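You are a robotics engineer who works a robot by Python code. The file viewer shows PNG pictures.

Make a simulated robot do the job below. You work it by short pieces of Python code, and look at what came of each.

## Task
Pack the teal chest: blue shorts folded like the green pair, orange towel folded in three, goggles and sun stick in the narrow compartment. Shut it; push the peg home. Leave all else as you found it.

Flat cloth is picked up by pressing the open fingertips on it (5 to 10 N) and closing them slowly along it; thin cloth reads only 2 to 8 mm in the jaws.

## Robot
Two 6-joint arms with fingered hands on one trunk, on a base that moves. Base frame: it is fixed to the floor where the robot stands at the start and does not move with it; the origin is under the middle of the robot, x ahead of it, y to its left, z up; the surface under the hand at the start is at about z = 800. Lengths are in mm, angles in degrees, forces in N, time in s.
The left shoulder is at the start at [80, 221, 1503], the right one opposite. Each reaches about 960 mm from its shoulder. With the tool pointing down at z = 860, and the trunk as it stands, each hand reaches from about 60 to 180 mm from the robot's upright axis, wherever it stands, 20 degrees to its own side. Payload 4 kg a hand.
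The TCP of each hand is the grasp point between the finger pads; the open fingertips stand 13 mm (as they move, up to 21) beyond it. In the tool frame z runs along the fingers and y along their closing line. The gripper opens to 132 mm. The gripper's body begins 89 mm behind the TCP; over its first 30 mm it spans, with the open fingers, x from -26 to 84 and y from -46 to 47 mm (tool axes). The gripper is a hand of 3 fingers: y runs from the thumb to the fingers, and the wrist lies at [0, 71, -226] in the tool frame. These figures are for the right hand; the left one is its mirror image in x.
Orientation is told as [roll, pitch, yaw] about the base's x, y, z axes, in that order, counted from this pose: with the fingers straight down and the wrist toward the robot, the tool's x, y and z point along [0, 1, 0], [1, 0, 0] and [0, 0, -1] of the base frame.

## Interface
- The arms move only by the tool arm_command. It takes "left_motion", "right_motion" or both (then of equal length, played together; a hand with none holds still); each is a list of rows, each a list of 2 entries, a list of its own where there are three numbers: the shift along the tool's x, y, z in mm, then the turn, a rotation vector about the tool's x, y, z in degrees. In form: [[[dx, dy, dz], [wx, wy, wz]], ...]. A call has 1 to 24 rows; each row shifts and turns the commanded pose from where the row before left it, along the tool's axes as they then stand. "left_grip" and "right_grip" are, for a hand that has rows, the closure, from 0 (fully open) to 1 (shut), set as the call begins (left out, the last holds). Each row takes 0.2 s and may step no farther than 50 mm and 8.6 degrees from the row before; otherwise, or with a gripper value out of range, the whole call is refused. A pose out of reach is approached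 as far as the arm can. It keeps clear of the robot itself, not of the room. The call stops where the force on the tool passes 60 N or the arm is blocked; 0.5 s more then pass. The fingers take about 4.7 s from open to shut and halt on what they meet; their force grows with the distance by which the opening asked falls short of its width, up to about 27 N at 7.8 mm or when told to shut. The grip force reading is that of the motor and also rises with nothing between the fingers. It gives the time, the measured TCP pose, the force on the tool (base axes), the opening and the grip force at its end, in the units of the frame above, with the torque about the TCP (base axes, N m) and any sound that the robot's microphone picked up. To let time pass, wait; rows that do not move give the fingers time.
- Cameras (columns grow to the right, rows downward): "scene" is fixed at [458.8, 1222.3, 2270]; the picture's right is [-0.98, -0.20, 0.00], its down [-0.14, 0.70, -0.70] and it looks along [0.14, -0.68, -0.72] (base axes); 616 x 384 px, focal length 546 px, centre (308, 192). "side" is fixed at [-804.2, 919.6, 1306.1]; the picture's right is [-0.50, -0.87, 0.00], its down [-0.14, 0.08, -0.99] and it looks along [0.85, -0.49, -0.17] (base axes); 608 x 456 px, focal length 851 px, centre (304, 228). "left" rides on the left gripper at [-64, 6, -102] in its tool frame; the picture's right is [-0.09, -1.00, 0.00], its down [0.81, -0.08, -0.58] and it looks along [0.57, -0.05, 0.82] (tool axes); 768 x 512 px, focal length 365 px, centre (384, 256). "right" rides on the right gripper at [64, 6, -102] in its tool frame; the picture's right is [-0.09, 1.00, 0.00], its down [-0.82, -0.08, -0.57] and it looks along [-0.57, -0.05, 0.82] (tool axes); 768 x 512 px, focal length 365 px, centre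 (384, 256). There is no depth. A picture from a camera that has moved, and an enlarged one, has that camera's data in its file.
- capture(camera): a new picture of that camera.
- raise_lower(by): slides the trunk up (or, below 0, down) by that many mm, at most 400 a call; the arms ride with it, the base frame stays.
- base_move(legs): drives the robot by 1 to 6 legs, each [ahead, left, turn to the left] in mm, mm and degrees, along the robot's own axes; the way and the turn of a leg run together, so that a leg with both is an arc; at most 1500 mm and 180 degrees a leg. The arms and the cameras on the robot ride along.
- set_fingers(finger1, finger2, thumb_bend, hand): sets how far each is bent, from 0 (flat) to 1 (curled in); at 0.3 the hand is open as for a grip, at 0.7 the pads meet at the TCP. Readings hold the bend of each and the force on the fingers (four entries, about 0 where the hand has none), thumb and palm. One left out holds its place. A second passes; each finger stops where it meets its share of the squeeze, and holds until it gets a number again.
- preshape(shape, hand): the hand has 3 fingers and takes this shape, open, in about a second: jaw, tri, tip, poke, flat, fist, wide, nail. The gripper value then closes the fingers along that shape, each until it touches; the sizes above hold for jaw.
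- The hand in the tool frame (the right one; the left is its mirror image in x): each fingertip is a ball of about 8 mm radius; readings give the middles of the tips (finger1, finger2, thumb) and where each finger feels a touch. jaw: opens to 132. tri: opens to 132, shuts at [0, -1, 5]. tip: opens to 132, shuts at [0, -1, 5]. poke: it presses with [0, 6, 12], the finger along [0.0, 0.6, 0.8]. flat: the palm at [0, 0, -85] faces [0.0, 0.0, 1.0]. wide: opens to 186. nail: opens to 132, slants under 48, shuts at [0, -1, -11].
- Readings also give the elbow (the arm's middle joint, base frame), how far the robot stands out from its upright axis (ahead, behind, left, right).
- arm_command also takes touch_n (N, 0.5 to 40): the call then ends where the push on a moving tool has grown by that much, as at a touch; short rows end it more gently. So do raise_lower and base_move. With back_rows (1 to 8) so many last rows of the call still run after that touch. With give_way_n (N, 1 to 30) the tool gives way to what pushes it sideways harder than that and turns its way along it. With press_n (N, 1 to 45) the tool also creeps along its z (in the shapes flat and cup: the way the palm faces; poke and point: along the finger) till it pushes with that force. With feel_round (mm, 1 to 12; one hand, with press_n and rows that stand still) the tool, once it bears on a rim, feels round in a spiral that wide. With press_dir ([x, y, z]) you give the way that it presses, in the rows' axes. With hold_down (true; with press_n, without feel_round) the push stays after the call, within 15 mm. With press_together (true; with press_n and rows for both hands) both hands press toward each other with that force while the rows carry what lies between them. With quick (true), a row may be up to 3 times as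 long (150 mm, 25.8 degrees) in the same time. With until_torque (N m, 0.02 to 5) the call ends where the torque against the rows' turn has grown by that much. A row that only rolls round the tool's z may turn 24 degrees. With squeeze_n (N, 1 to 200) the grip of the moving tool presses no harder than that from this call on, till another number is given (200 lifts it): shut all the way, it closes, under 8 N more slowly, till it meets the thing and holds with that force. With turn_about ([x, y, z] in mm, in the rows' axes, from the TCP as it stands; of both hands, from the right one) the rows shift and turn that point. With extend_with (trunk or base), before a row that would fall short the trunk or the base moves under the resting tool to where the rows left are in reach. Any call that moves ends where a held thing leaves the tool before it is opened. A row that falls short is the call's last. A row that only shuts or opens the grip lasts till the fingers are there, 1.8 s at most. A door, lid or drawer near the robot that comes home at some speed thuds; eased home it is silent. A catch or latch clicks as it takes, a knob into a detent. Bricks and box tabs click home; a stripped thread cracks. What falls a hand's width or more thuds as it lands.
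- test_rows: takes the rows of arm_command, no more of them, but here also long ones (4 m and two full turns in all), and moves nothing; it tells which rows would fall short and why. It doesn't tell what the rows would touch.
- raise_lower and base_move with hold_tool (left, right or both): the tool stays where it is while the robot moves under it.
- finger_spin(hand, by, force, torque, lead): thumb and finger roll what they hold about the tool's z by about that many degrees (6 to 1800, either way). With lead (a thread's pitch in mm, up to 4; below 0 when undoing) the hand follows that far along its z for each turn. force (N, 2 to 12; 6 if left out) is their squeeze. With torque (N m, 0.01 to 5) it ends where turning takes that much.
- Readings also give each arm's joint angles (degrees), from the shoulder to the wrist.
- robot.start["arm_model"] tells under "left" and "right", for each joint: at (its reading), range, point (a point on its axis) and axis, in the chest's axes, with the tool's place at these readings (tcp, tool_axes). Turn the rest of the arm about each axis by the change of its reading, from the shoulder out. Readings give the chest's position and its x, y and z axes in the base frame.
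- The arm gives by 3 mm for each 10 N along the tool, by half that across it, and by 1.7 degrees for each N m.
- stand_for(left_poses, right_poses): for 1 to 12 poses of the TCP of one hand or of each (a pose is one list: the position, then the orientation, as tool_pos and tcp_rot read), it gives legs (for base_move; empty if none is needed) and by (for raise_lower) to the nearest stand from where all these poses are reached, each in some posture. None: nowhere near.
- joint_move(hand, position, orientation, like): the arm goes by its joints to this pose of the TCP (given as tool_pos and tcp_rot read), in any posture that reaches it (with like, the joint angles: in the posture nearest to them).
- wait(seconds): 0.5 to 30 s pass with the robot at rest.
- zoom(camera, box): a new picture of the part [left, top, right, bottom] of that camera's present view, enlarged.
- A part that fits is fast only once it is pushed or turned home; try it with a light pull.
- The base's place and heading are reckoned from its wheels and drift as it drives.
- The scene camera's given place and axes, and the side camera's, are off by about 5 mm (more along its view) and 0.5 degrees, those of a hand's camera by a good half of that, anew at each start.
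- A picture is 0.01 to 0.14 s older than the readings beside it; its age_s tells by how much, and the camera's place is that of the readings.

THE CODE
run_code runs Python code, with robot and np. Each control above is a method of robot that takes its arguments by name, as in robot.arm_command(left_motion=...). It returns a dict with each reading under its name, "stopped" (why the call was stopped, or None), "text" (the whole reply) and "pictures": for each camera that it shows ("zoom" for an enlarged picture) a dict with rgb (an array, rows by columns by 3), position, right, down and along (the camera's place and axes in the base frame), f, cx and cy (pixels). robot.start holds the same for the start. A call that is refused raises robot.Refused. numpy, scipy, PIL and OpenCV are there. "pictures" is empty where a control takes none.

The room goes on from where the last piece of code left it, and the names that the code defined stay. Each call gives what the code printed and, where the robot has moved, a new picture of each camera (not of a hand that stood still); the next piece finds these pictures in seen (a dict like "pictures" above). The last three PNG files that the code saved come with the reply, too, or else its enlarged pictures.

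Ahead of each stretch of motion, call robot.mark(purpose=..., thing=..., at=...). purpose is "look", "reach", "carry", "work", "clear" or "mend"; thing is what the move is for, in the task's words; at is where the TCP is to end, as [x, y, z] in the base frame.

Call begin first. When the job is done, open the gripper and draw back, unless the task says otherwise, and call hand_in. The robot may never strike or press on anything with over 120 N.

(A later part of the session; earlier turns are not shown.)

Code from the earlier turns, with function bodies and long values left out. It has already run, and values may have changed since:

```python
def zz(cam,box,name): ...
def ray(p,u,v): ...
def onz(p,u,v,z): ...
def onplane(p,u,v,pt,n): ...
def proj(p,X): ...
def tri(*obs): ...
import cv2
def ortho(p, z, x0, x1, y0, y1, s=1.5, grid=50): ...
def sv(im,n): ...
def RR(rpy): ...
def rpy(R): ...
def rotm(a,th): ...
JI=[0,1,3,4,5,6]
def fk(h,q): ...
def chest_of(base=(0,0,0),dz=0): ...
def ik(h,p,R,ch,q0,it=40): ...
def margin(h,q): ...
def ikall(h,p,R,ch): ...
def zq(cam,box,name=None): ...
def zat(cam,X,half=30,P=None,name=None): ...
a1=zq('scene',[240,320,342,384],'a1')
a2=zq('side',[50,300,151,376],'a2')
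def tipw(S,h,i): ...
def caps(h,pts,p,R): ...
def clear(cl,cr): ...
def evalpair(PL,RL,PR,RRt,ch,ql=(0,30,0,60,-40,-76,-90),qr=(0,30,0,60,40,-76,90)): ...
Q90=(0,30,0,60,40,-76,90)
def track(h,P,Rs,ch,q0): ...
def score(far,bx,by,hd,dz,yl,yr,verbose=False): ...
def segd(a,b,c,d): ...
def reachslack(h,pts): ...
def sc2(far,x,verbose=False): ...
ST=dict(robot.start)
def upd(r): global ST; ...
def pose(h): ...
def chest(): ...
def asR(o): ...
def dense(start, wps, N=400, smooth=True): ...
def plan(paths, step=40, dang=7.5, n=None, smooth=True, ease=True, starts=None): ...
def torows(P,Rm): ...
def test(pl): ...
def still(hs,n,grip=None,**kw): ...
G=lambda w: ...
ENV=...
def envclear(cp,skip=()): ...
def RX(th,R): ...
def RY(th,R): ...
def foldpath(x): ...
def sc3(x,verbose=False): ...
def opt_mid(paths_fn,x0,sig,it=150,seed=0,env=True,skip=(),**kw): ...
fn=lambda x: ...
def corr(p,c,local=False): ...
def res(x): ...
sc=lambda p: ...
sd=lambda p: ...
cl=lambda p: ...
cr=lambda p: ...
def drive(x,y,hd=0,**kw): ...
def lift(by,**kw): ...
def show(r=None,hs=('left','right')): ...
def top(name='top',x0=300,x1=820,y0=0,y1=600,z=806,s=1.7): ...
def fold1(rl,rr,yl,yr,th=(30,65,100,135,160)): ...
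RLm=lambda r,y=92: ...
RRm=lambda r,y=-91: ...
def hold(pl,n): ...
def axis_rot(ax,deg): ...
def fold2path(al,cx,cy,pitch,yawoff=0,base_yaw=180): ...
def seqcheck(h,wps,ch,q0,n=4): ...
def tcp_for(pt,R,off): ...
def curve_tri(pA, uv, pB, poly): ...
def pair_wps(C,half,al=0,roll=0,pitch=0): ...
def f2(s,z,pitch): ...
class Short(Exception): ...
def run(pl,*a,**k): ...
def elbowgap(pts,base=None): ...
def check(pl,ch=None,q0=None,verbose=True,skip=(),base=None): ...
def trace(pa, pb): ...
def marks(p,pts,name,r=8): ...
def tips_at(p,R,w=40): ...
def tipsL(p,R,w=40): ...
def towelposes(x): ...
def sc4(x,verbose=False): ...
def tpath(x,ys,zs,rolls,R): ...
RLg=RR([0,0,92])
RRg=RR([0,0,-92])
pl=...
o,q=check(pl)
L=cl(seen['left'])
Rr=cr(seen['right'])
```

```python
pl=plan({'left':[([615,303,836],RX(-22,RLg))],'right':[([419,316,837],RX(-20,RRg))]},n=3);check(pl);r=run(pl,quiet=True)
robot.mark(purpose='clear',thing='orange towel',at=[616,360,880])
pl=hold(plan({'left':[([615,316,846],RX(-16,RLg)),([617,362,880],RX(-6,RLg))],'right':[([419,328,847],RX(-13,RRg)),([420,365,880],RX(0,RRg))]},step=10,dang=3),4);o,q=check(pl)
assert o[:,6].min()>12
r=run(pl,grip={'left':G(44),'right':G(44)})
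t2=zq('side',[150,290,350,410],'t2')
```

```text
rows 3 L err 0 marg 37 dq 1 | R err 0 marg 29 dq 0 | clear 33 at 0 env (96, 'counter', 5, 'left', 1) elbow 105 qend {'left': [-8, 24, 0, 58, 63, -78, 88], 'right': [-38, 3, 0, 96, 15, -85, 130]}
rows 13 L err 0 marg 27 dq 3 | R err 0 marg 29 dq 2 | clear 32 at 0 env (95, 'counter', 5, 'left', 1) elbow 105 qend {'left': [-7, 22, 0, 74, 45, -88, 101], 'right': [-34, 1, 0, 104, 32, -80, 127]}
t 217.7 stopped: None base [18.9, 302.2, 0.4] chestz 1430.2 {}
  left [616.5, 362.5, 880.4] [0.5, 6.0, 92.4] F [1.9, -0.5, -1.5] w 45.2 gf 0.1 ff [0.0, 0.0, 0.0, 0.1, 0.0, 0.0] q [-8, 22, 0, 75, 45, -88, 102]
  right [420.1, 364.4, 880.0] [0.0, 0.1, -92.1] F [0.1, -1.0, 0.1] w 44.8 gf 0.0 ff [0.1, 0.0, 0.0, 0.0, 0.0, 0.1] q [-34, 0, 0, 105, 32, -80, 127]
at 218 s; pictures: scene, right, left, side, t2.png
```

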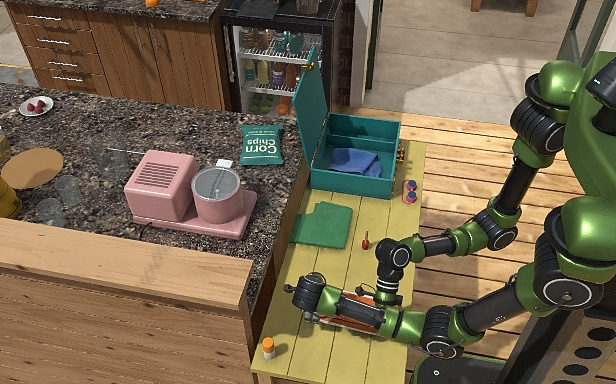

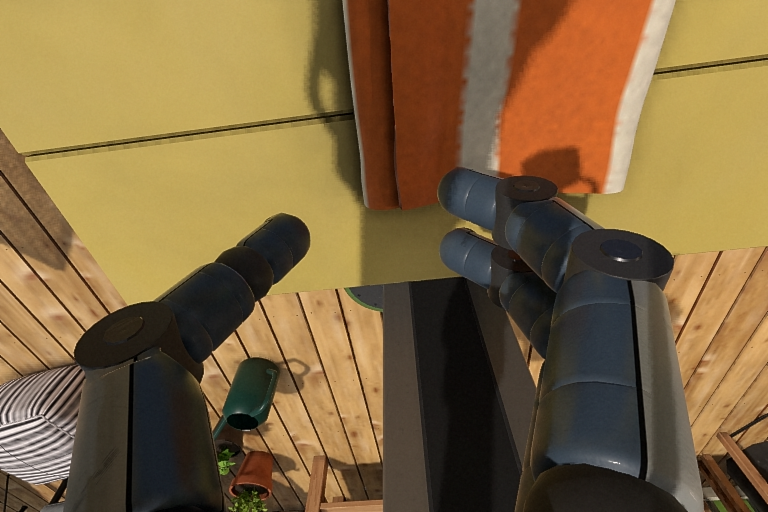

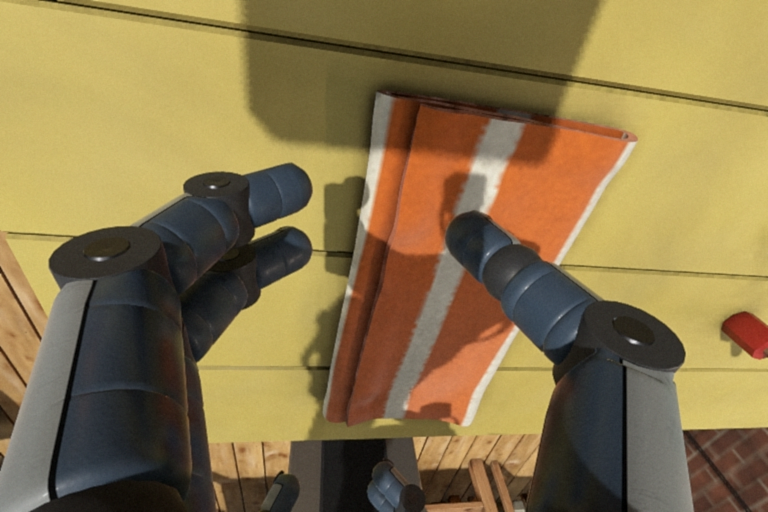

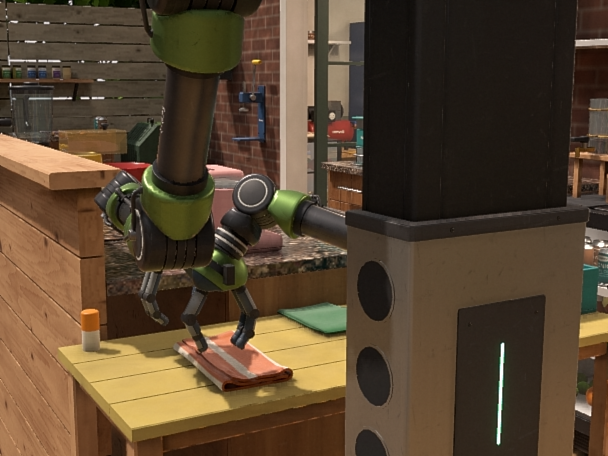

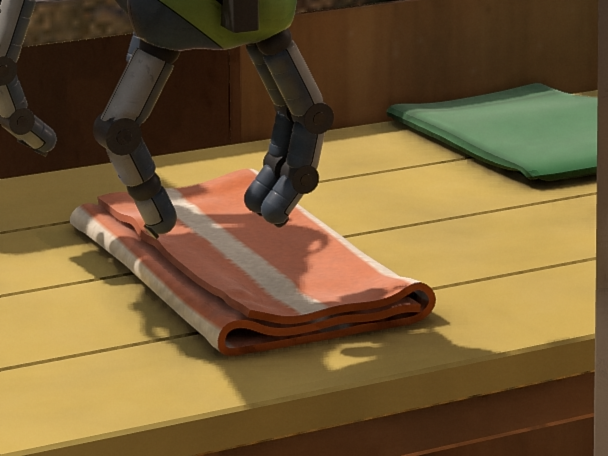

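```python
L=cl(seen['left']);Rr=cr(seen['right'])
print('far',onz(L,376,93,811),onz(L,420,104,815),onz(L,637,139,811),'near',onz(Rr,366,207,811),onz(Rr,400,208,815),onz(Rr,624,192,811))
p,R=pose('left')
def intool(P,u,v,x): X=onplane(P,u,v,p+R[:,0]*x,R[:,0]);return (R.T@(X-p)).round(1)
print('opening',ST['left_gripper_width'],'finger distal joint',intool(L,216,184,-22),'mid',intool(L,105,251,-23),'mid rim',intool(L,49,262,-23),'thumb mid',intool(L,632,330,-11),intool(L,685,352,-11),'thumb distal',intool(L,512,268,-4))
print('sun',tri((sc(a1),171,131),(sd(a2),240,68)),'dia',np.linalg.norm(onplane(sd(a2),192,187,[728,486,0],sd(a2)['along']*[1,1,0])-onplane(sd(a2),297,177,[728,486,0],sd(a2)['along']*[1,1,0])))
v1=zq('scene',[392,170,432,210],'v1')
sv(ortho(sc(v1),812,330,440,-340,-190,s=6,grid=10),'v2')
```

```text
far [645.41 362.27 811.  ] [643.93 342.77 815.  ] [638.68 226.37 811.  ] near [396.43 373.6  811.  ] [395.55 355.7  815.  ] [387.05 239.64 811.  ]
opening 45.2 finger distal joint [-22.   44.2 -17.9] mid [-23.   51.6 -49.9] mid rim [-23.   58.2 -54. ] thumb mid [-11.  -52.7 -48.7] [-11. -61. -54.] thumb distal [ -4.  -37.1 -19.4]
sun (array([728.1, 485.9, 877.2]), [0.1, 0.1]) dia 33.15984583323943
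at 218 s; pictures: v1.png, v2.png
```

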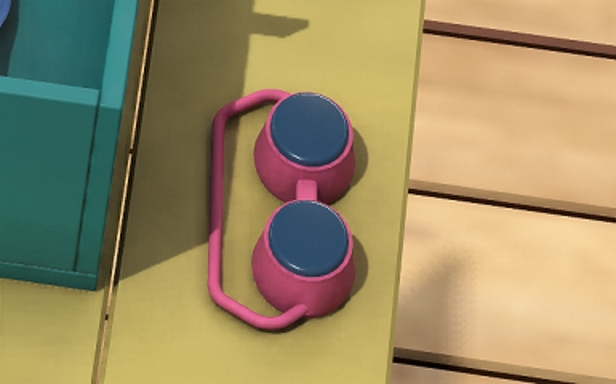

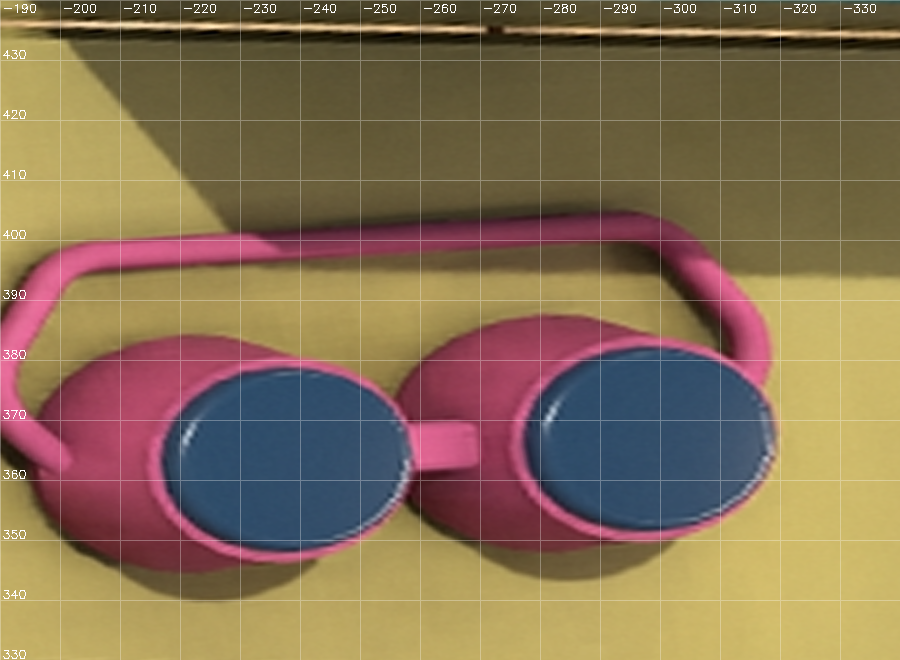

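```python
Rst=RY(-15,RR([0,0,118]));Rtw=RR([0,0,-93])
pl=plan({'left':[([670,440,930],RY(-10,RR([0,0,108]))),([716,491,915],Rst),([725,491,869],Rst)],'right':[([470,330,875],Rtw),([518,297,855],Rtw),([518,297,830],Rtw)]},step=25);o,q=check(pl,skip=('sun',))
def best_ik(h,p,R,ch,seed=Q90):
    q,e,pts=ik(h,p,R,ch,seed,it=120);return 'e%.0f m%.0f'%(e,margin(h,q))+str(q[JI].round().astype(int).tolist())+' eg%.0f'%elbowgap(pts,(ch[0][0]-6,ch[0][1]-1,0))
for by in (-300,-380,-450):
  for dz in (-72,0):
    ch=chest_of((17,by,0),dz);print(by,dz)
    print('  towel',best_ik('right',[590,-335,850],RR([0,0,-91]),ch),'hi',best_ik('right',[590,-335,1000],RY(-8,RR([0,0,-91])),ch))
    print('  gog pick',best_ik('right',[366,-258,820],RR([0,0,-87]),ch))
    print('  gog put',best_ik('right',[535,-505,826],RR([0,0,0]),ch,(0,30,0,40,0,-100,0)),'hi',best_ik('right',[535,-505,930],RY(-10,RR([0,0,0])),ch,(0,30,0,40,0,-100,0)))
    print('  stick',best_ik('left',[650,-488,876],Rst,ch))
```

```text
rows 9 L err 0 marg 27 dq 5 | R err 0 marg 32 dq 4 | clear 44 at 0 env (32, 'wall', 5, 'left', 9) elbow 108 qend {'left': [3, 26, 0, 65, 42, -64, 100], 'right': [-19, 9, 0, 85, 37, -79, 110]}
-300 -72
  towel e0 m31[-13, 19, 75, 39, -84, 104] eg192 hi e0 m17[-14, 19, 101, 37, -98, 115] eg188
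  gog pick e0 m41[-35, -7, 102, 34, -74, 119] eg105
  gog put e87 m0[-2, 20, 71, 2, -115, 2] eg218 hi e171 m0[-2, 16, 101, 2, -115, 3] eg194
  stick e0 m29[-37, 33, 54, 14, -41, 143] eg182
-300 0
  towel e0 m41[-13, 22, 59, 40, -74, 95] eg200 hi e0 m26[-14, 16, 93, 37, -89, 108] eg174
  gog pick e0 m51[-35, -6, 89, 37, -64, 111] eg104
  gog put e1 m0[-2, 24, 51, 1, -115, 2] eg234 hi e85 m0[-2, 13, 87, 1, -115, 3] eg185
  stick e0 m18[-37, 40, 30, 23, -24, 132] eg203
-380 -72
  towel e0 m38[-22, 24, 68, 37, -77, 109] eg190 hi e0 m23[-23, 23, 95, 33, -92, 120] eg183
  gog pick e0 m45[-45, 0, 94, 31, -68, 127] eg98
  gog put e76 m0[-11, 22, 68, 9, -115, 14] eg208 hi e158 m0[-11, 17, 98, 9, -115, 17] eg185
  stick e0 m36[-30, 24, 69, 19, -48, 136] eg172
-380 0
  towel e0 m39[-22, 27, 51, 40, -66, 100] eg202 hi e0 m32[-23, 19, 87, 33, -83, 114] eg171
  gog pick e0 m52[-45, 2, 80, 34, -58, 120] eg98
  gog put e0 m2[-11, 26, 48, 7, -113, 11] eg225 hi e76 m0[-11, 15, 85, 7, -115, 15] eg176
  stick e0 m40[-30, 27, 52, 25, -35, 128] eg181
-450 -72
  towel e0 m45[-28, 29, 59, 36, -70, 112] eg194 hi e0 m29[-30, 27, 88, 30, -86, 124] eg181
  gog pick e0 m39[-52, 9, 84, 28, -64, 133] eg90
  gog put e55 m0[-18, 25, 62, 14, -115, 22] eg206 hi e134 m0[-19, 20, 93, 15, -115, 28] eg181
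  stick e0 m43[-23, 19, 77, 24, -53, 129] eg169
-450 0
  towel e0 m26[-28, 34, 38, 41, -58, 101] eg212 hi e0 m38[-30, 24, 80, 31, -77, 118] eg172
  gog pick e0 m47[-52, 11, 70, 32, -53, 125] eg91
  gog put e0 m6[-18, 31, 40, 12, -109, 18] eg226 hi e60 m0[-19, 18, 80, 12, -115, 24] eg174
  stick e0 m50[-23, 21, 62, 30, -42, 121] eg175
at 218 s; pictures: none, as the robot has not moved
```

```python
import inspect
p=robot.capture(camera='scene')['pictures']['scene']; sv(cv2.resize(p['rgb'],None,fx=2,fy=2,interpolation=cv2.INTER_CUBIC),'s1')
p=robot.capture(camera='side')['pictures']['side']; sv(cv2.resize(p['rgb'],None,fx=2,fy=2,interpolation=cv2.INTER_CUBIC),'s2')
top('top',300,820,-600,550,z=806,s=1.2)
```

```text
at 218 s; pictures: s1.png, s2.png, top.png
```

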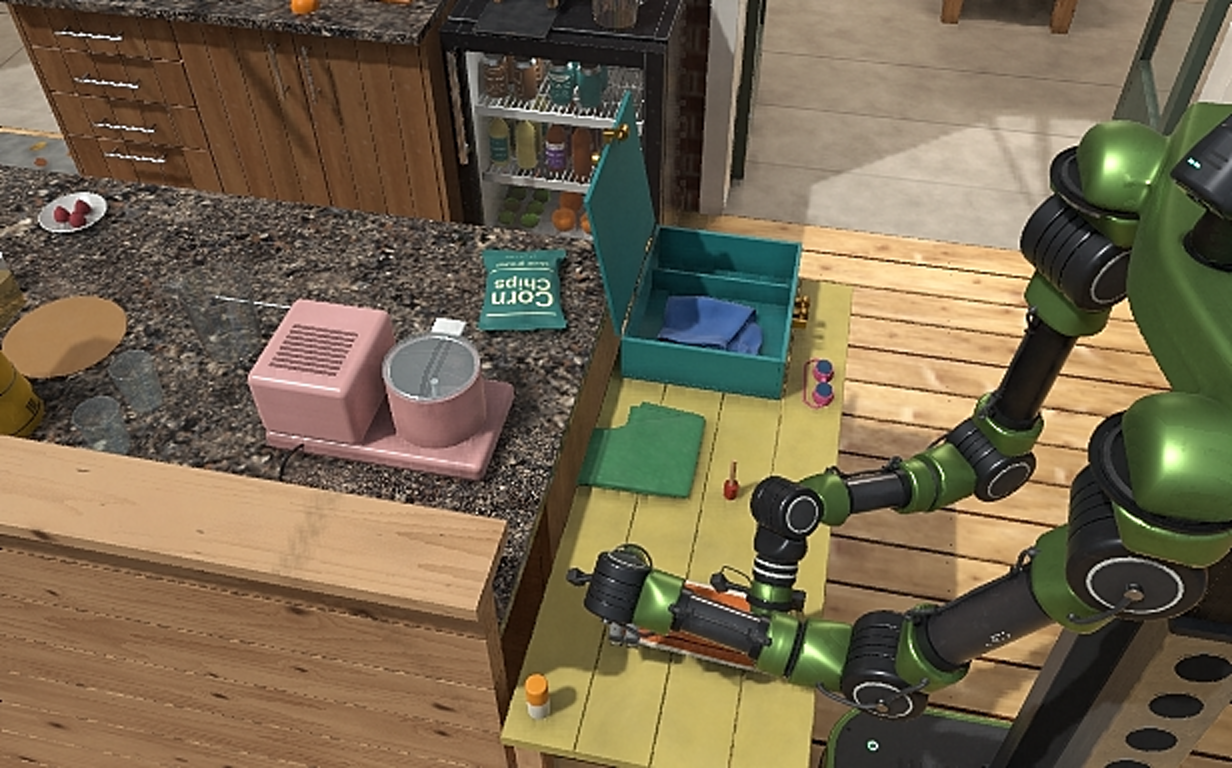

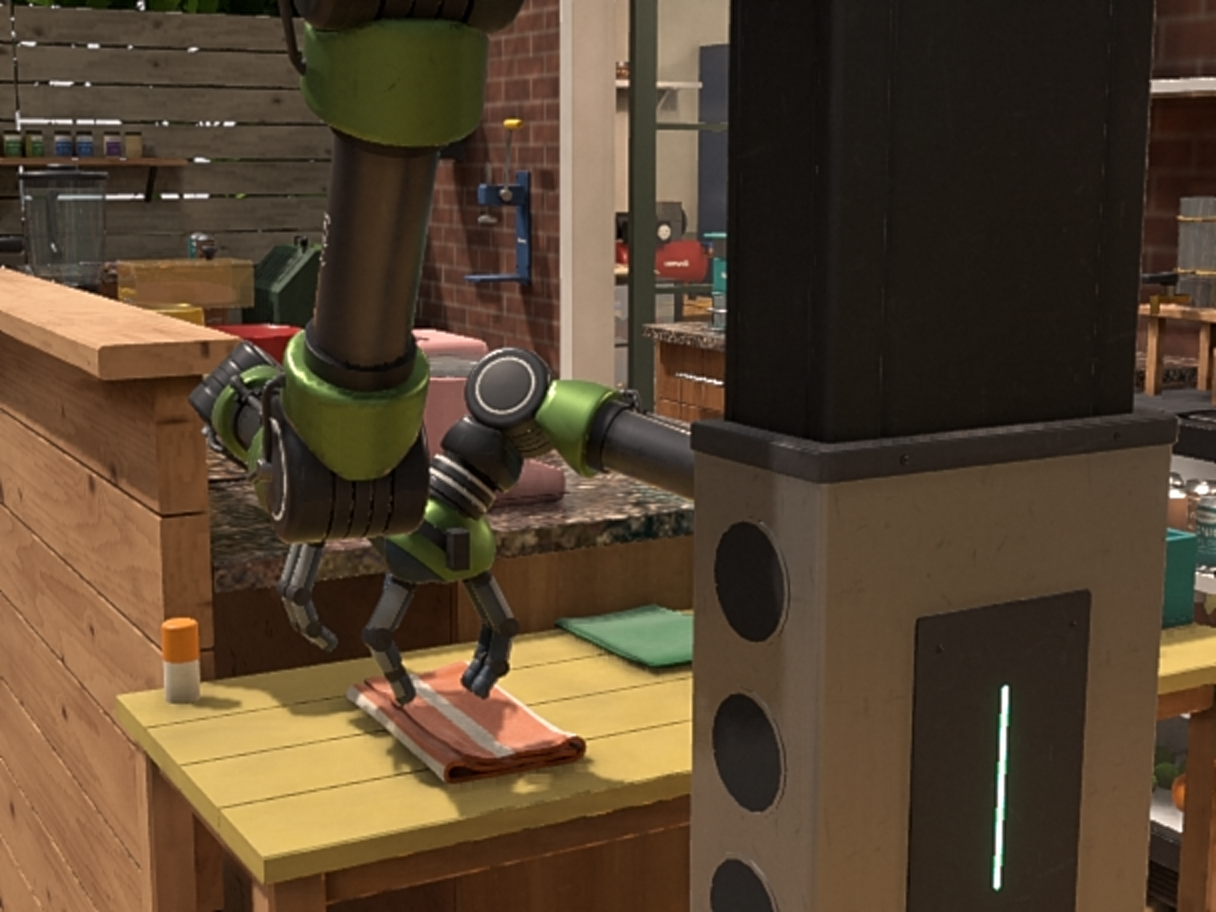

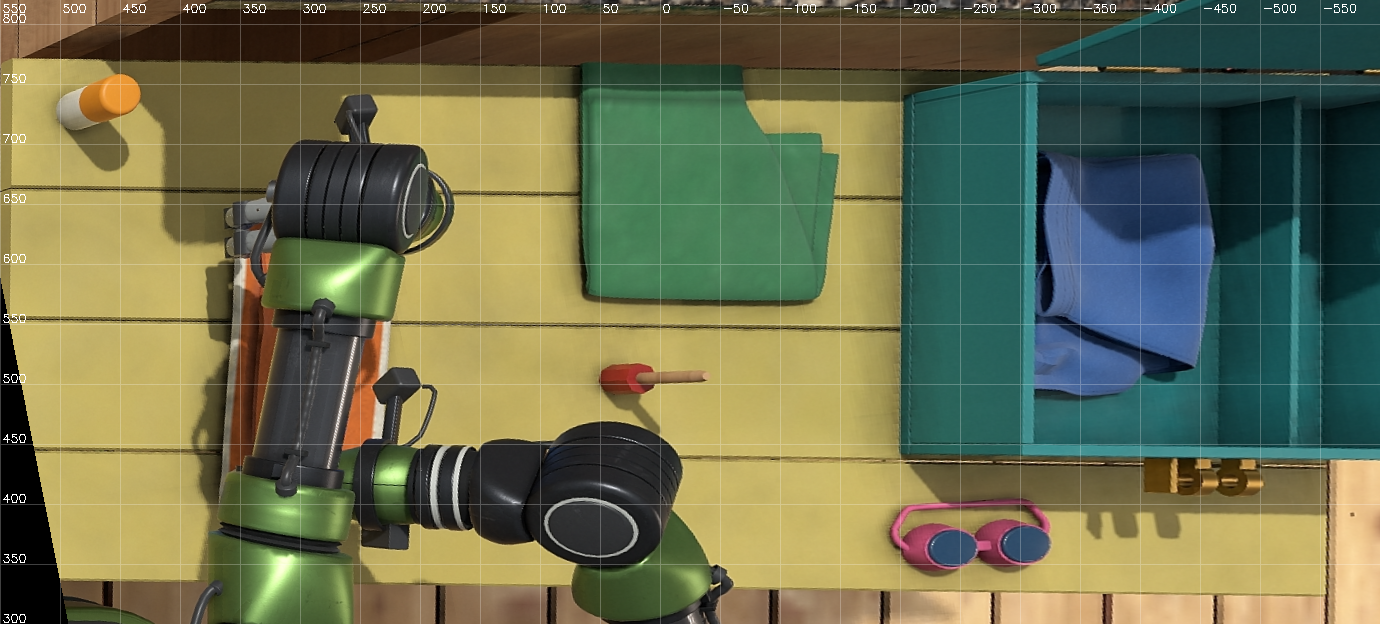

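```python
Rst=RY(-15,RR([0,0,118])); Rtw=RR([0,0,-93])
pl=plan({'left':[([670,440,930],RY(-10,RR([0,0,108]))),([716,491,915],Rst)],'right':[([470,330,875],Rtw),([518,297,850],Rtw)]},step=25)
o,q=check(pl,skip=('sun',))
robot.mark(purpose='reach',thing='orange towel (right hand) and sun stick (left hand)',at=[518,297,820])
r=run(pl,grip={'left':G(62),'right':G(54)})
```

```text
rows 8 L err 0 marg 27 dq 4 | R err 0 marg 32 dq 3 | clear 44 at 0 env (39, 'wall', 5, 'left', 7) elbow 108 qend {'left': [3, 24, 0, 76, 39, -70, 106], 'right': [-19, 9, 0, 89, 37, -82, 112]}
t 219.8 stopped: None base [18.9, 302.2, 0.4] chestz 1430.2 {}
  left [716.2, 490.2, 914.2] [-13.0, 7.0, 117.1] F [0.7, -1.1, 0.2] w 61.4 gf 0.1 ff [0.0, 0.1, 0.0, 0.1, 0.1, 0.0] q [3, 23, 0, 77, 39, -71, 107]
  right [518.7, 297.6, 849.6] [-0.2, 0.2, -92.6] F [-0.3, -0.5, 0.2] w 53.6 gf 0.0 ff [0.0, 0.0, 0.0, 0.0, 0.0, 0.1] q [-19, 9, 0, 90, 37, -82, 112]
at 220 s; pictures: scene, right, left, side
```

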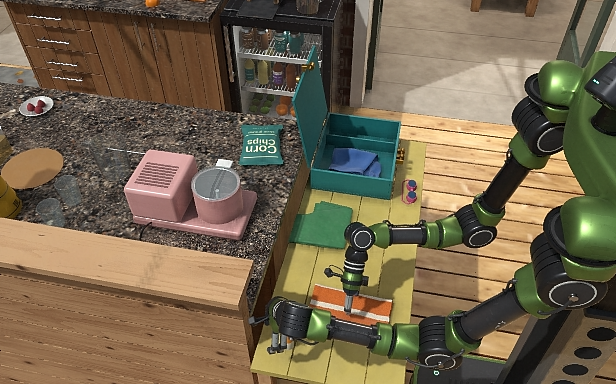

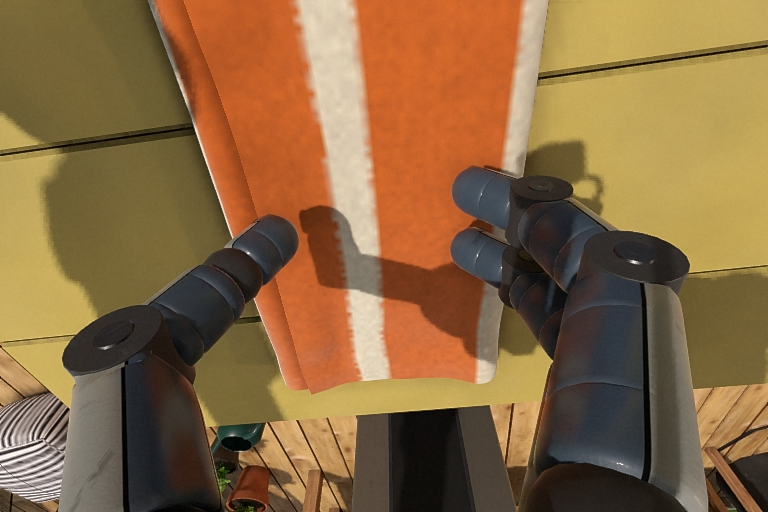

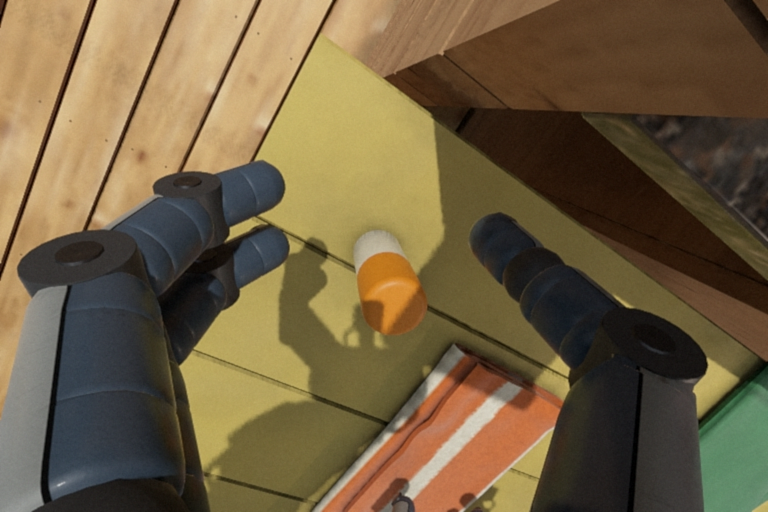

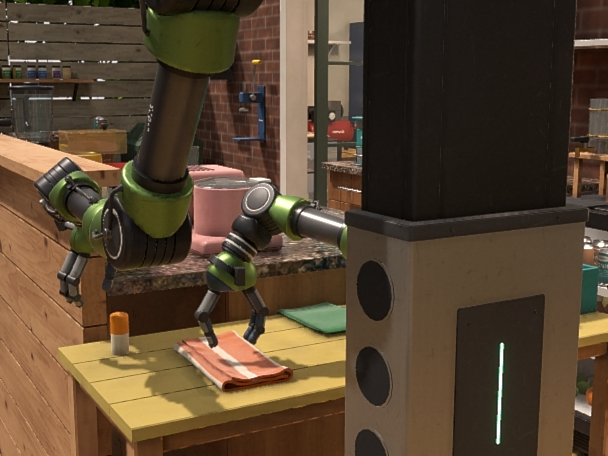

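```python
pL=cl(seen['left'])
z=cl(zq('left',[320,210,470,350]))
print(z['rgb'].shape)
def cyl(c,r,z0,z1):
    a=np.linspace(0,2*np.pi,40)
    return np.concatenate([np.c_[c[0]+r*np.cos(a),c[1]+r*np.sin(a),np.full(40,zz)] for zz in (z0,z1)])
marks(z,cyl((725,491),16.5,800,875),'m1')
print(onz(pL,394,302,875), onz(pL,378,252,800))
s=sd(zq('side',[90,290,150,365]));marks(s,cyl((728,486),16.5,802,877),'m2')
```

```text
(512, 768, 3)
[680.24 454.3  875.  ] [677.54 450.4  800.  ]
at 220 s; pictures: m1.png, m2.png
```

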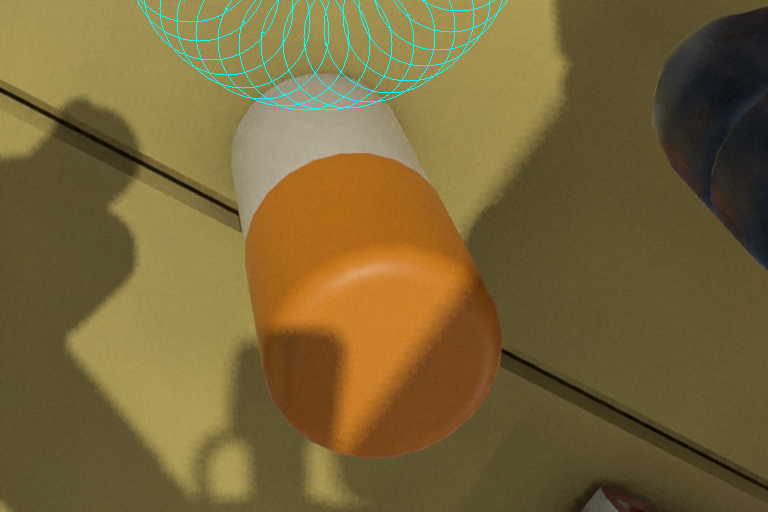

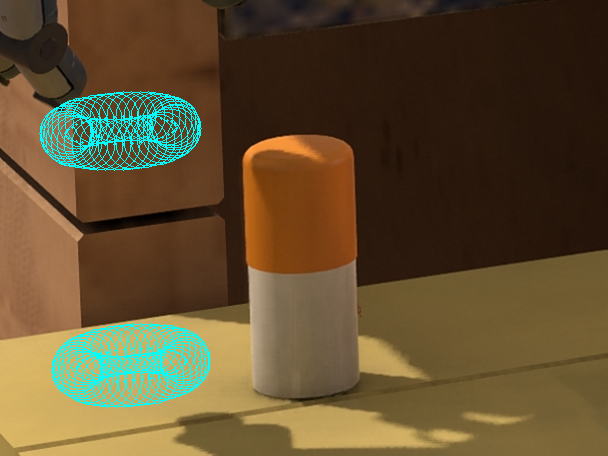

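```python
def dots(p,pts,name,col=(0,255,255)):
    im=p['rgb'].copy()
    for u,v in proj(p,np.array(pts)): cv2.circle(im,(int(round(u-.5)),int(round(v-.5))),1,col,-1)
    sv(im,name)
print(onz(z,378,352,874), onz(z,318,155,800))
print('side',onz(s,305,384,802), tri((s,299,155),(z,378,352)))
dots(z,cyl((680,453.5),16.5,800,872),'m1')
top('top',300,820,-600,550,z=806,s=1.2)
```

```text
[677.66 452.81 874.  ] [676.95 450.88 800.  ]
side [682.41 445.46 802.  ] (array([676.8, 449.5, 874.6]), [3.3, 3.3])
at 220 s; pictures: m1.png, top.png
```

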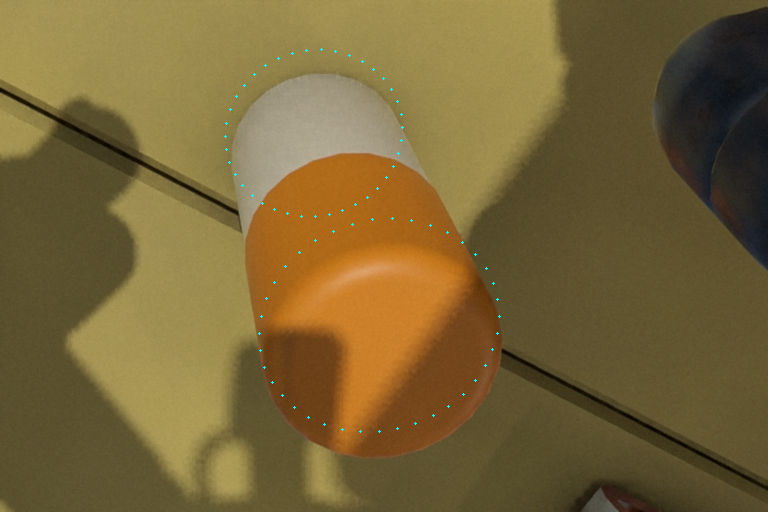

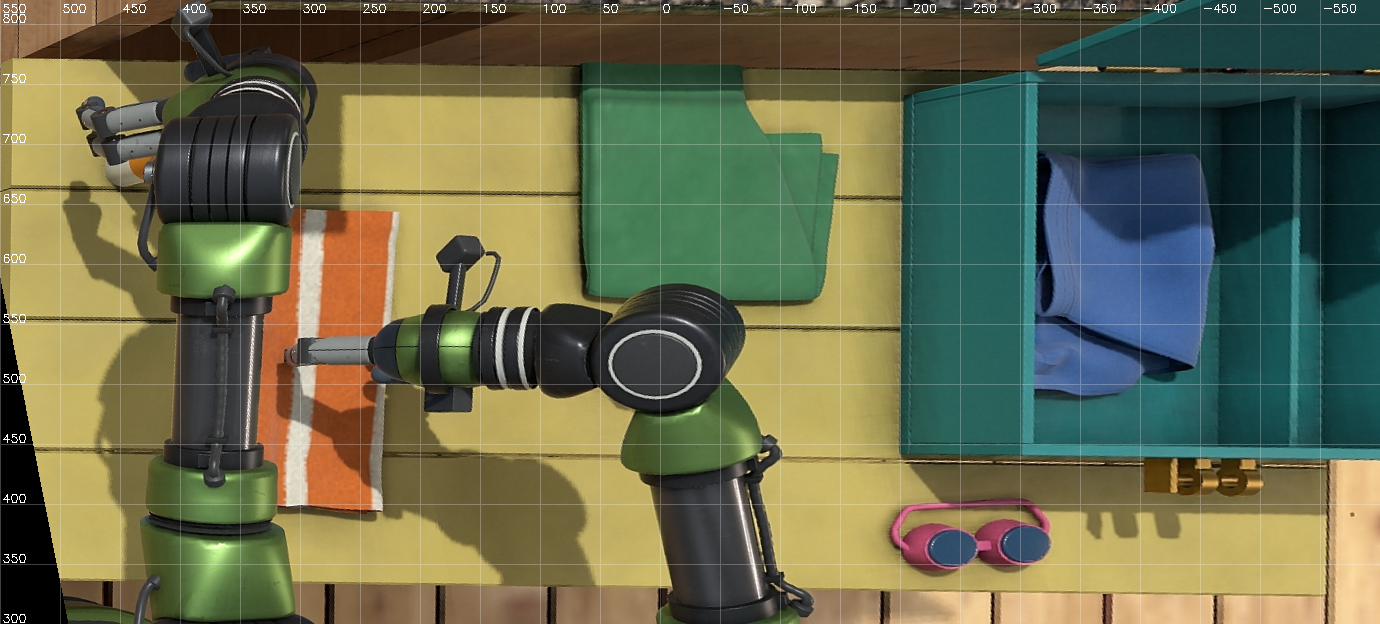

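```python
ENV['sun']=([660,434,800],[694,468,878])
Rst=RR([0,0,120])
pl=plan({'left':[([686,460,912],RY(-4,Rst)),([677,451,895],Rst),([677,451,866],Rst)],'right':[([518,297,846],Rtw),([518,297,840],Rtw),([518,297,828],Rtw)]},step=15,dang=5)
o,q=check(pl,skip=('sun',))
# clearance of finger tips to the stick on the way
P,Rm=pl['left']
for p,R in zip(P,Rm):
    T=np.array([p+R@np.array(t) for t in ST['left_fingertips']])
    d=np.hypot(np.maximum(np.hypot(T[:,0]-677,T[:,1]-451)-16.5,0),np.maximum(T[:,2]-875,0))-8
    print(p.round(),d.round())
for by in (-330,-380,-450):
  for dz in (0,-72):
    for yaw in (135,150,165):
        print(by,dz,yaw,best_ik('left',np.array([680,-503,874.]),RR([0,0,yaw]),chest_of((19,by,0),dz),seed=q['left']))
```

```text
rows 7 L err 0 marg 38 dq 4 | R err 0 marg 33 dq 1 | clear 118 at 7 env (36, 'wall', 5, 'left', 1) elbow 141 qend {'left': [-1, 26, 0, 66, 35, -73, 117], 'right': [-19, 9, 0, 85, 37, -79, 110]}
[716. 490. 914.] [69. 51. 50.]
[707. 481. 914.] [58. 42. 43.]
[697. 471. 914.] [47. 35. 38.]
[688. 462. 912.] [39. 32. 34.]
[680. 454. 905.] [28. 26. 27.]
[677. 451. 891.] [19. 19. 18.]
[677. 451. 878.] [16. 16. 15.]
[677. 451. 866.] [16. 16. 15.]
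-330 0 135 e169 m0[-33, 59, 12, 25, -14, 146] eg270
-330 0 150 e204 m0[-36, 60, 12, -17, -16, 172] eg262
-330 0 165 e175 m0[-37, 46, 28, -24, -32, 172] eg221
-330 -72 135 e0 m11[-33, 49, 29, 12, -39, 161] eg244
-330 -72 150 e59 m0[-35, 49, 29, -5, -38, 172] eg238
-330 -72 165 e168 m0[-37, 55, 19, -23, -37, 172] eg247
-380 0 135 e96 m0[-29, 56, 12, 28, -22, 142] eg276
-380 0 150 e37 m0[-31, 50, 14, -1, -23, 172] eg254
-380 0 165 e163 m0[-33, 48, 22, -23, -31, 172] eg240
-380 -72 135 e0 m14[-29, 40, 46, 14, -47, 158] eg228
-380 -72 150 e34 m0[-31, 39, 46, -1, -46, 172] eg221
-380 -72 165 e124 m0[-33, 43, 42, -15, -47, 172] eg226
-450 0 135 e0 m26[-23, 37, 38, 22, -39, 145] eg237
-450 0 150 e0 m1[-25, 35, 41, 6, -36, 171] eg227
-450 0 165 e104 m0[-27, 37, 38, -12, -37, 172] eg228
-450 -72 135 e0 m20[-23, 32, 58, 17, -54, 152] eg221
-450 -72 150 e4 m0[-25, 32, 60, 4, -51, 172] eg212
-450 -72 165 e87 m0[-27, 33, 58, -9, -52, 172] eg211
at 220 s; pictures: none, as the robot has not moved
```

```python
robot.mark(purpose='reach',thing='sun stick (left hand) and orange towel (right hand)',at=[677,451,866])
r=run(pl)
pic=cl(robot.capture(camera='left')['pictures']['left'])
dots(pic,cyl((677,451),16.5,800,874),'m1')
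```

```text
t 221.6 stopped: None base [18.9, 302.2, 0.4] chestz 1430.2 {}
  left [677.2, 450.8, 865.8] [-0.4, 0.1, 119.8] F [0.7, 0.0, -0.8] w 61.4 gf 0.0 ff [0.1, 0.0, 0.0, 0.1, 0.0, 0.1] q [-1, 26, 0, 68, 35, -73, 117]
  right [517.3, 296.5, 828.8] [0.4, -0.2, -93.1] F [-0.2, -0.7, 0.4] w 53.6 gf 0.0 ff [0.0, 0.0, 0.0, 0.1, 0.0, 0.0] q [-19, 8, 0, 87, 37, -79, 110]
at 222 s; pictures: scene, right, left, side, m1.png
```

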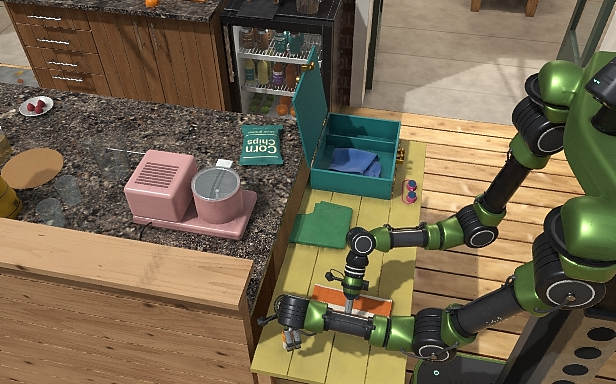

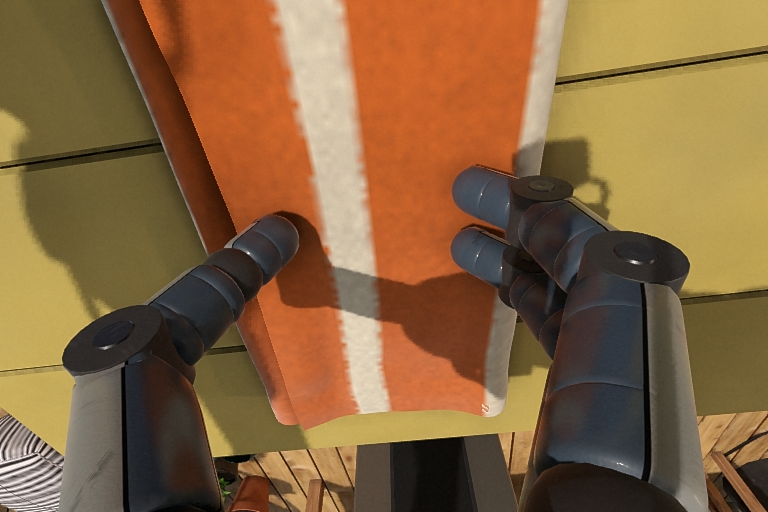

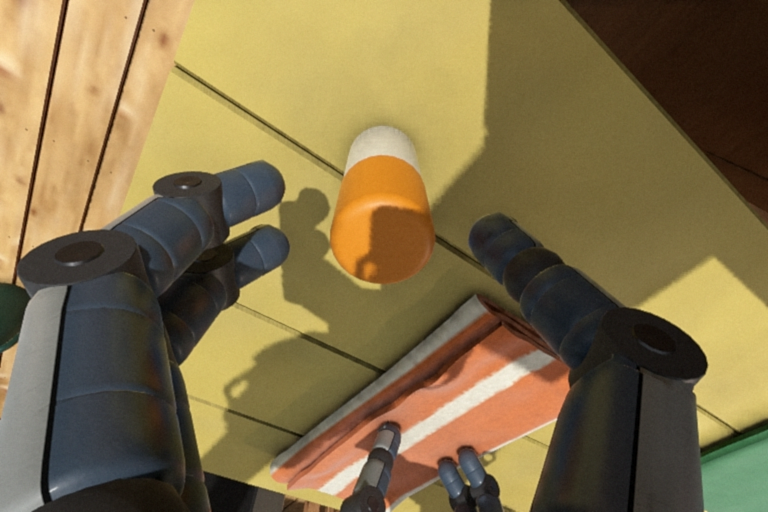

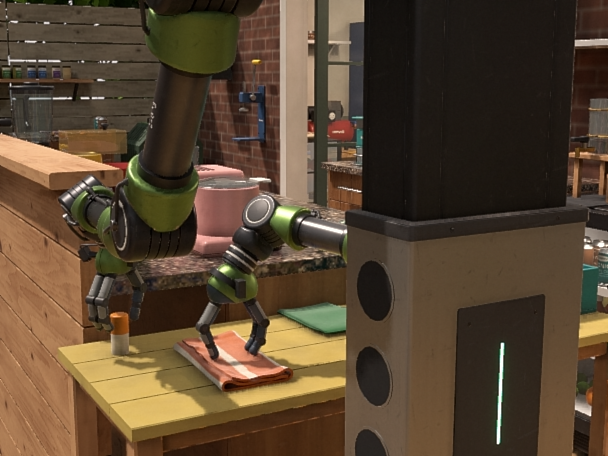

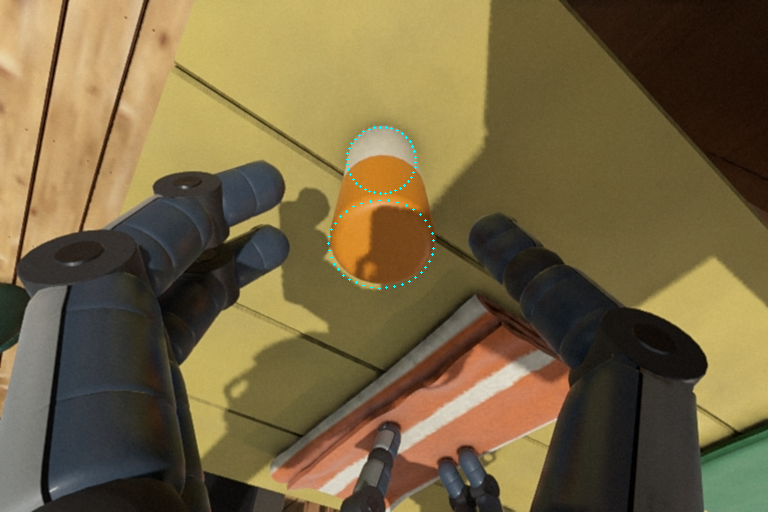

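```python
robot.mark(purpose='reach',thing='sun stick',at=[677,451,866])
r=still(['left'],1,grip={'left':1},squeeze_n=14)
robot.mark(purpose='reach',thing='orange towel',at=[518,297,818])
r=still(['right'],7,press_n=7)
r=still(['right'],10,grip={'right':1},press_n=7,squeeze_n=200)
show(r,('left','right'))
```

```text
t 223.8 stopped: None base [18.9, 302.2, 0.4] chestz 1430.2 {}
  left [677.0, 450.9, 865.6] [-0.4, 0.1, 119.8] F [0.9, -0.1, -0.8] w 24.6 gf 10.1 ff [5.6, 4.5, 0.1, 0.0, 10.0, 0.1] q [-1, 26, 0, 68, 35, -73, 117]
   > left_mean force : [0.63, -0.25, -0.56]
   > left_touch : [[-9.6, 17.0, 4.2], [6.5, 16.2, 5.1], [-0.6, -14.2, 3.9]]
   > right_mean force : [-0.24, -0.65, 0.42]
t 225.4 stopped: None base [18.9, 302.2, 0.4] chestz 1430.3 {}
  right [517.4, 296.9, 822.7] [0.5, -0.2, -93.1] F [-1.1, -1.3, 6.3] w 53.0 gf 0.1 ff [0.1, 0.1, 0.0, 0.0, 0.0, 0.0] q [-19, 8, 0, 86, 37, -78, 110]
   > left_mean force : [0.64, -0.23, -0.68]
   > left_touch : [[-9.1, 16.2, 5.0], [6.3, 16.3, 4.9], [-0.5, -14.5, 4.0]]
   > right_mean force : [-0.54, -1.07, 3.44]
t 230.0 stopped: None base [18.9, 302.2, 0.4] chestz 1430.2 {}
  right [518.1, 297.4, 821.4] [0.5, -0.2, -93.0] F [0.2, -1.4, 6.5] w 12.4 gf 26.2 ff [0.0, 0.0, 0.1, 0.1, 0.0, 0.0] q [-19, 8, 0, 85, 37, -78, 110]
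   > left_mean force : [0.65, -0.28, -0.65]
   > left_touch : [[-9.2, 17.4, 4.8], [6.8, 15.4, 5.3], [-1.1, -13.9, 4.4]]
   > right_mean force : [-0.21, -1.28, 6.1]
t 230.0 stopped: None base [18.9, 302.2, 0.4] chestz 1430.2 {}
  left [677.0, 451.0, 865.8] [-0.4, 0.1, 119.8] F [0.6, -0.3, -0.5] w 24.6 gf 9.7 ff [5.9, 4.2, 0.0, 0.0, 10.0, 0.1] q [-1, 26, 0, 68, 35, -73, 117]
  right [518.1, 297.4, 821.4] [0.5, -0.2, -93.0] F [0.2, -1.4, 6.5] w 12.4 gf 26.2 ff [0.0, 0.0, 0.1, 0.1, 0.0, 0.0] q [-19, 8, 0, 85, 37, -78, 110]
   > left_mean force : [0.65, -0.28, -0.65]
   > left_touch : [[-9.2, 17.4, 4.8], [6.8, 15.4, 5.3], [-1.1, -13.9, 4.4]]
   > right_mean force : [-0.21, -1.28, 6.1]
at 230 s; pictures: scene, right, left, side
```

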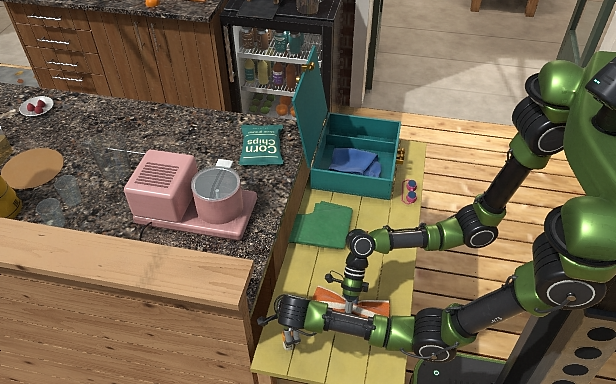

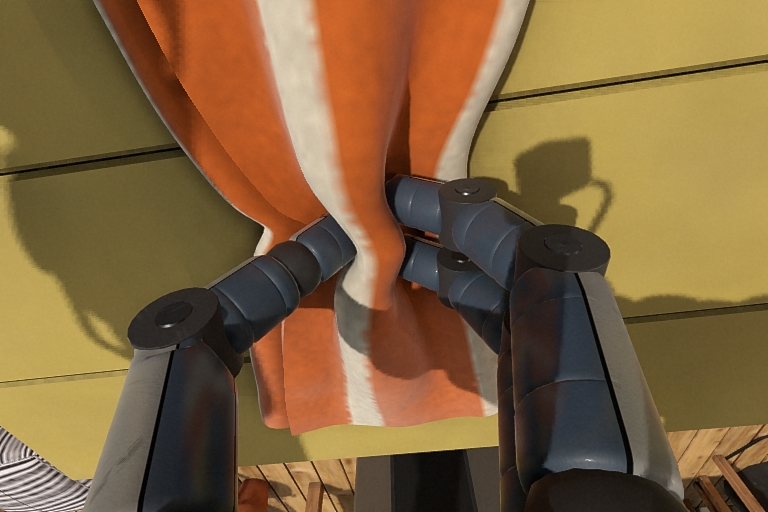

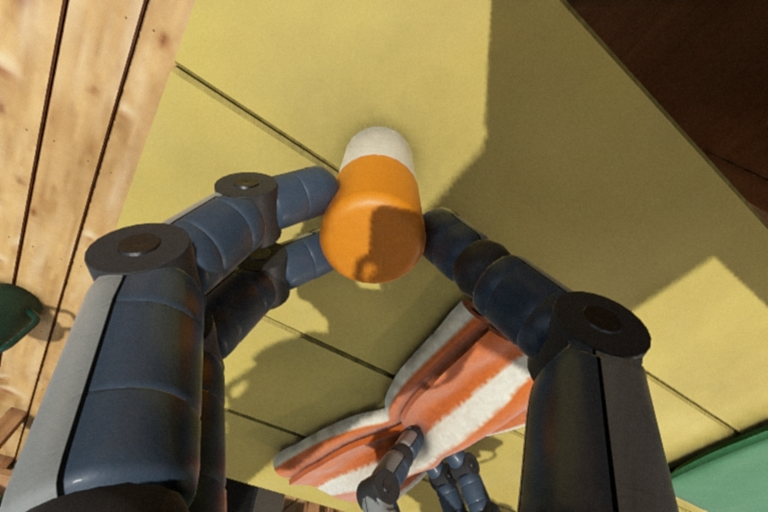

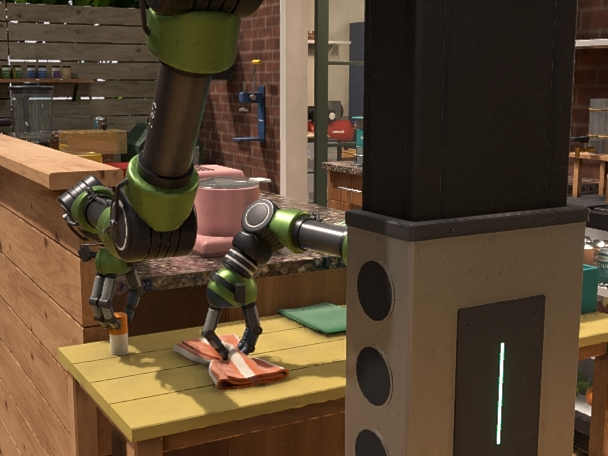

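```python
robot.mark(purpose='carry',thing='orange towel (and sun stick)',at=[518,297,890])
r=lift(72)
z=zq('side',[150,280,330,415],'z1')
```

```text
t 231.5 stopped: None base [18.9, 302.2, 0.4] chestz 1502.3 {}
  left [677.1, 451.3, 937.6] [-0.4, 0.1, 119.8] F [1.0, -0.3, -1.2] w 24.6 gf 9.5 ff [5.7, 4.2, 0.0, 0.0, 10.0, 0.0] q [-1, 26, 0, 68, 35, -73, 117]
  right [517.8, 297.2, 890.0] [0.2, 0.1, -93.3] F [-0.3, -0.2, -0.6] w 12.2 gf 26.7 ff [0.0, 0.0, 0.0, 0.0, 0.1, 0.0] q [-19, 8, 0, 85, 37, -78, 110]
   > left_touch : [[-8.5, 16.5, 5.1], [7.3, 14.8, 5.0], [-1.3, -14.0, 4.3]]
at 232 s; pictures: scene, right, left, side, z1.png
```

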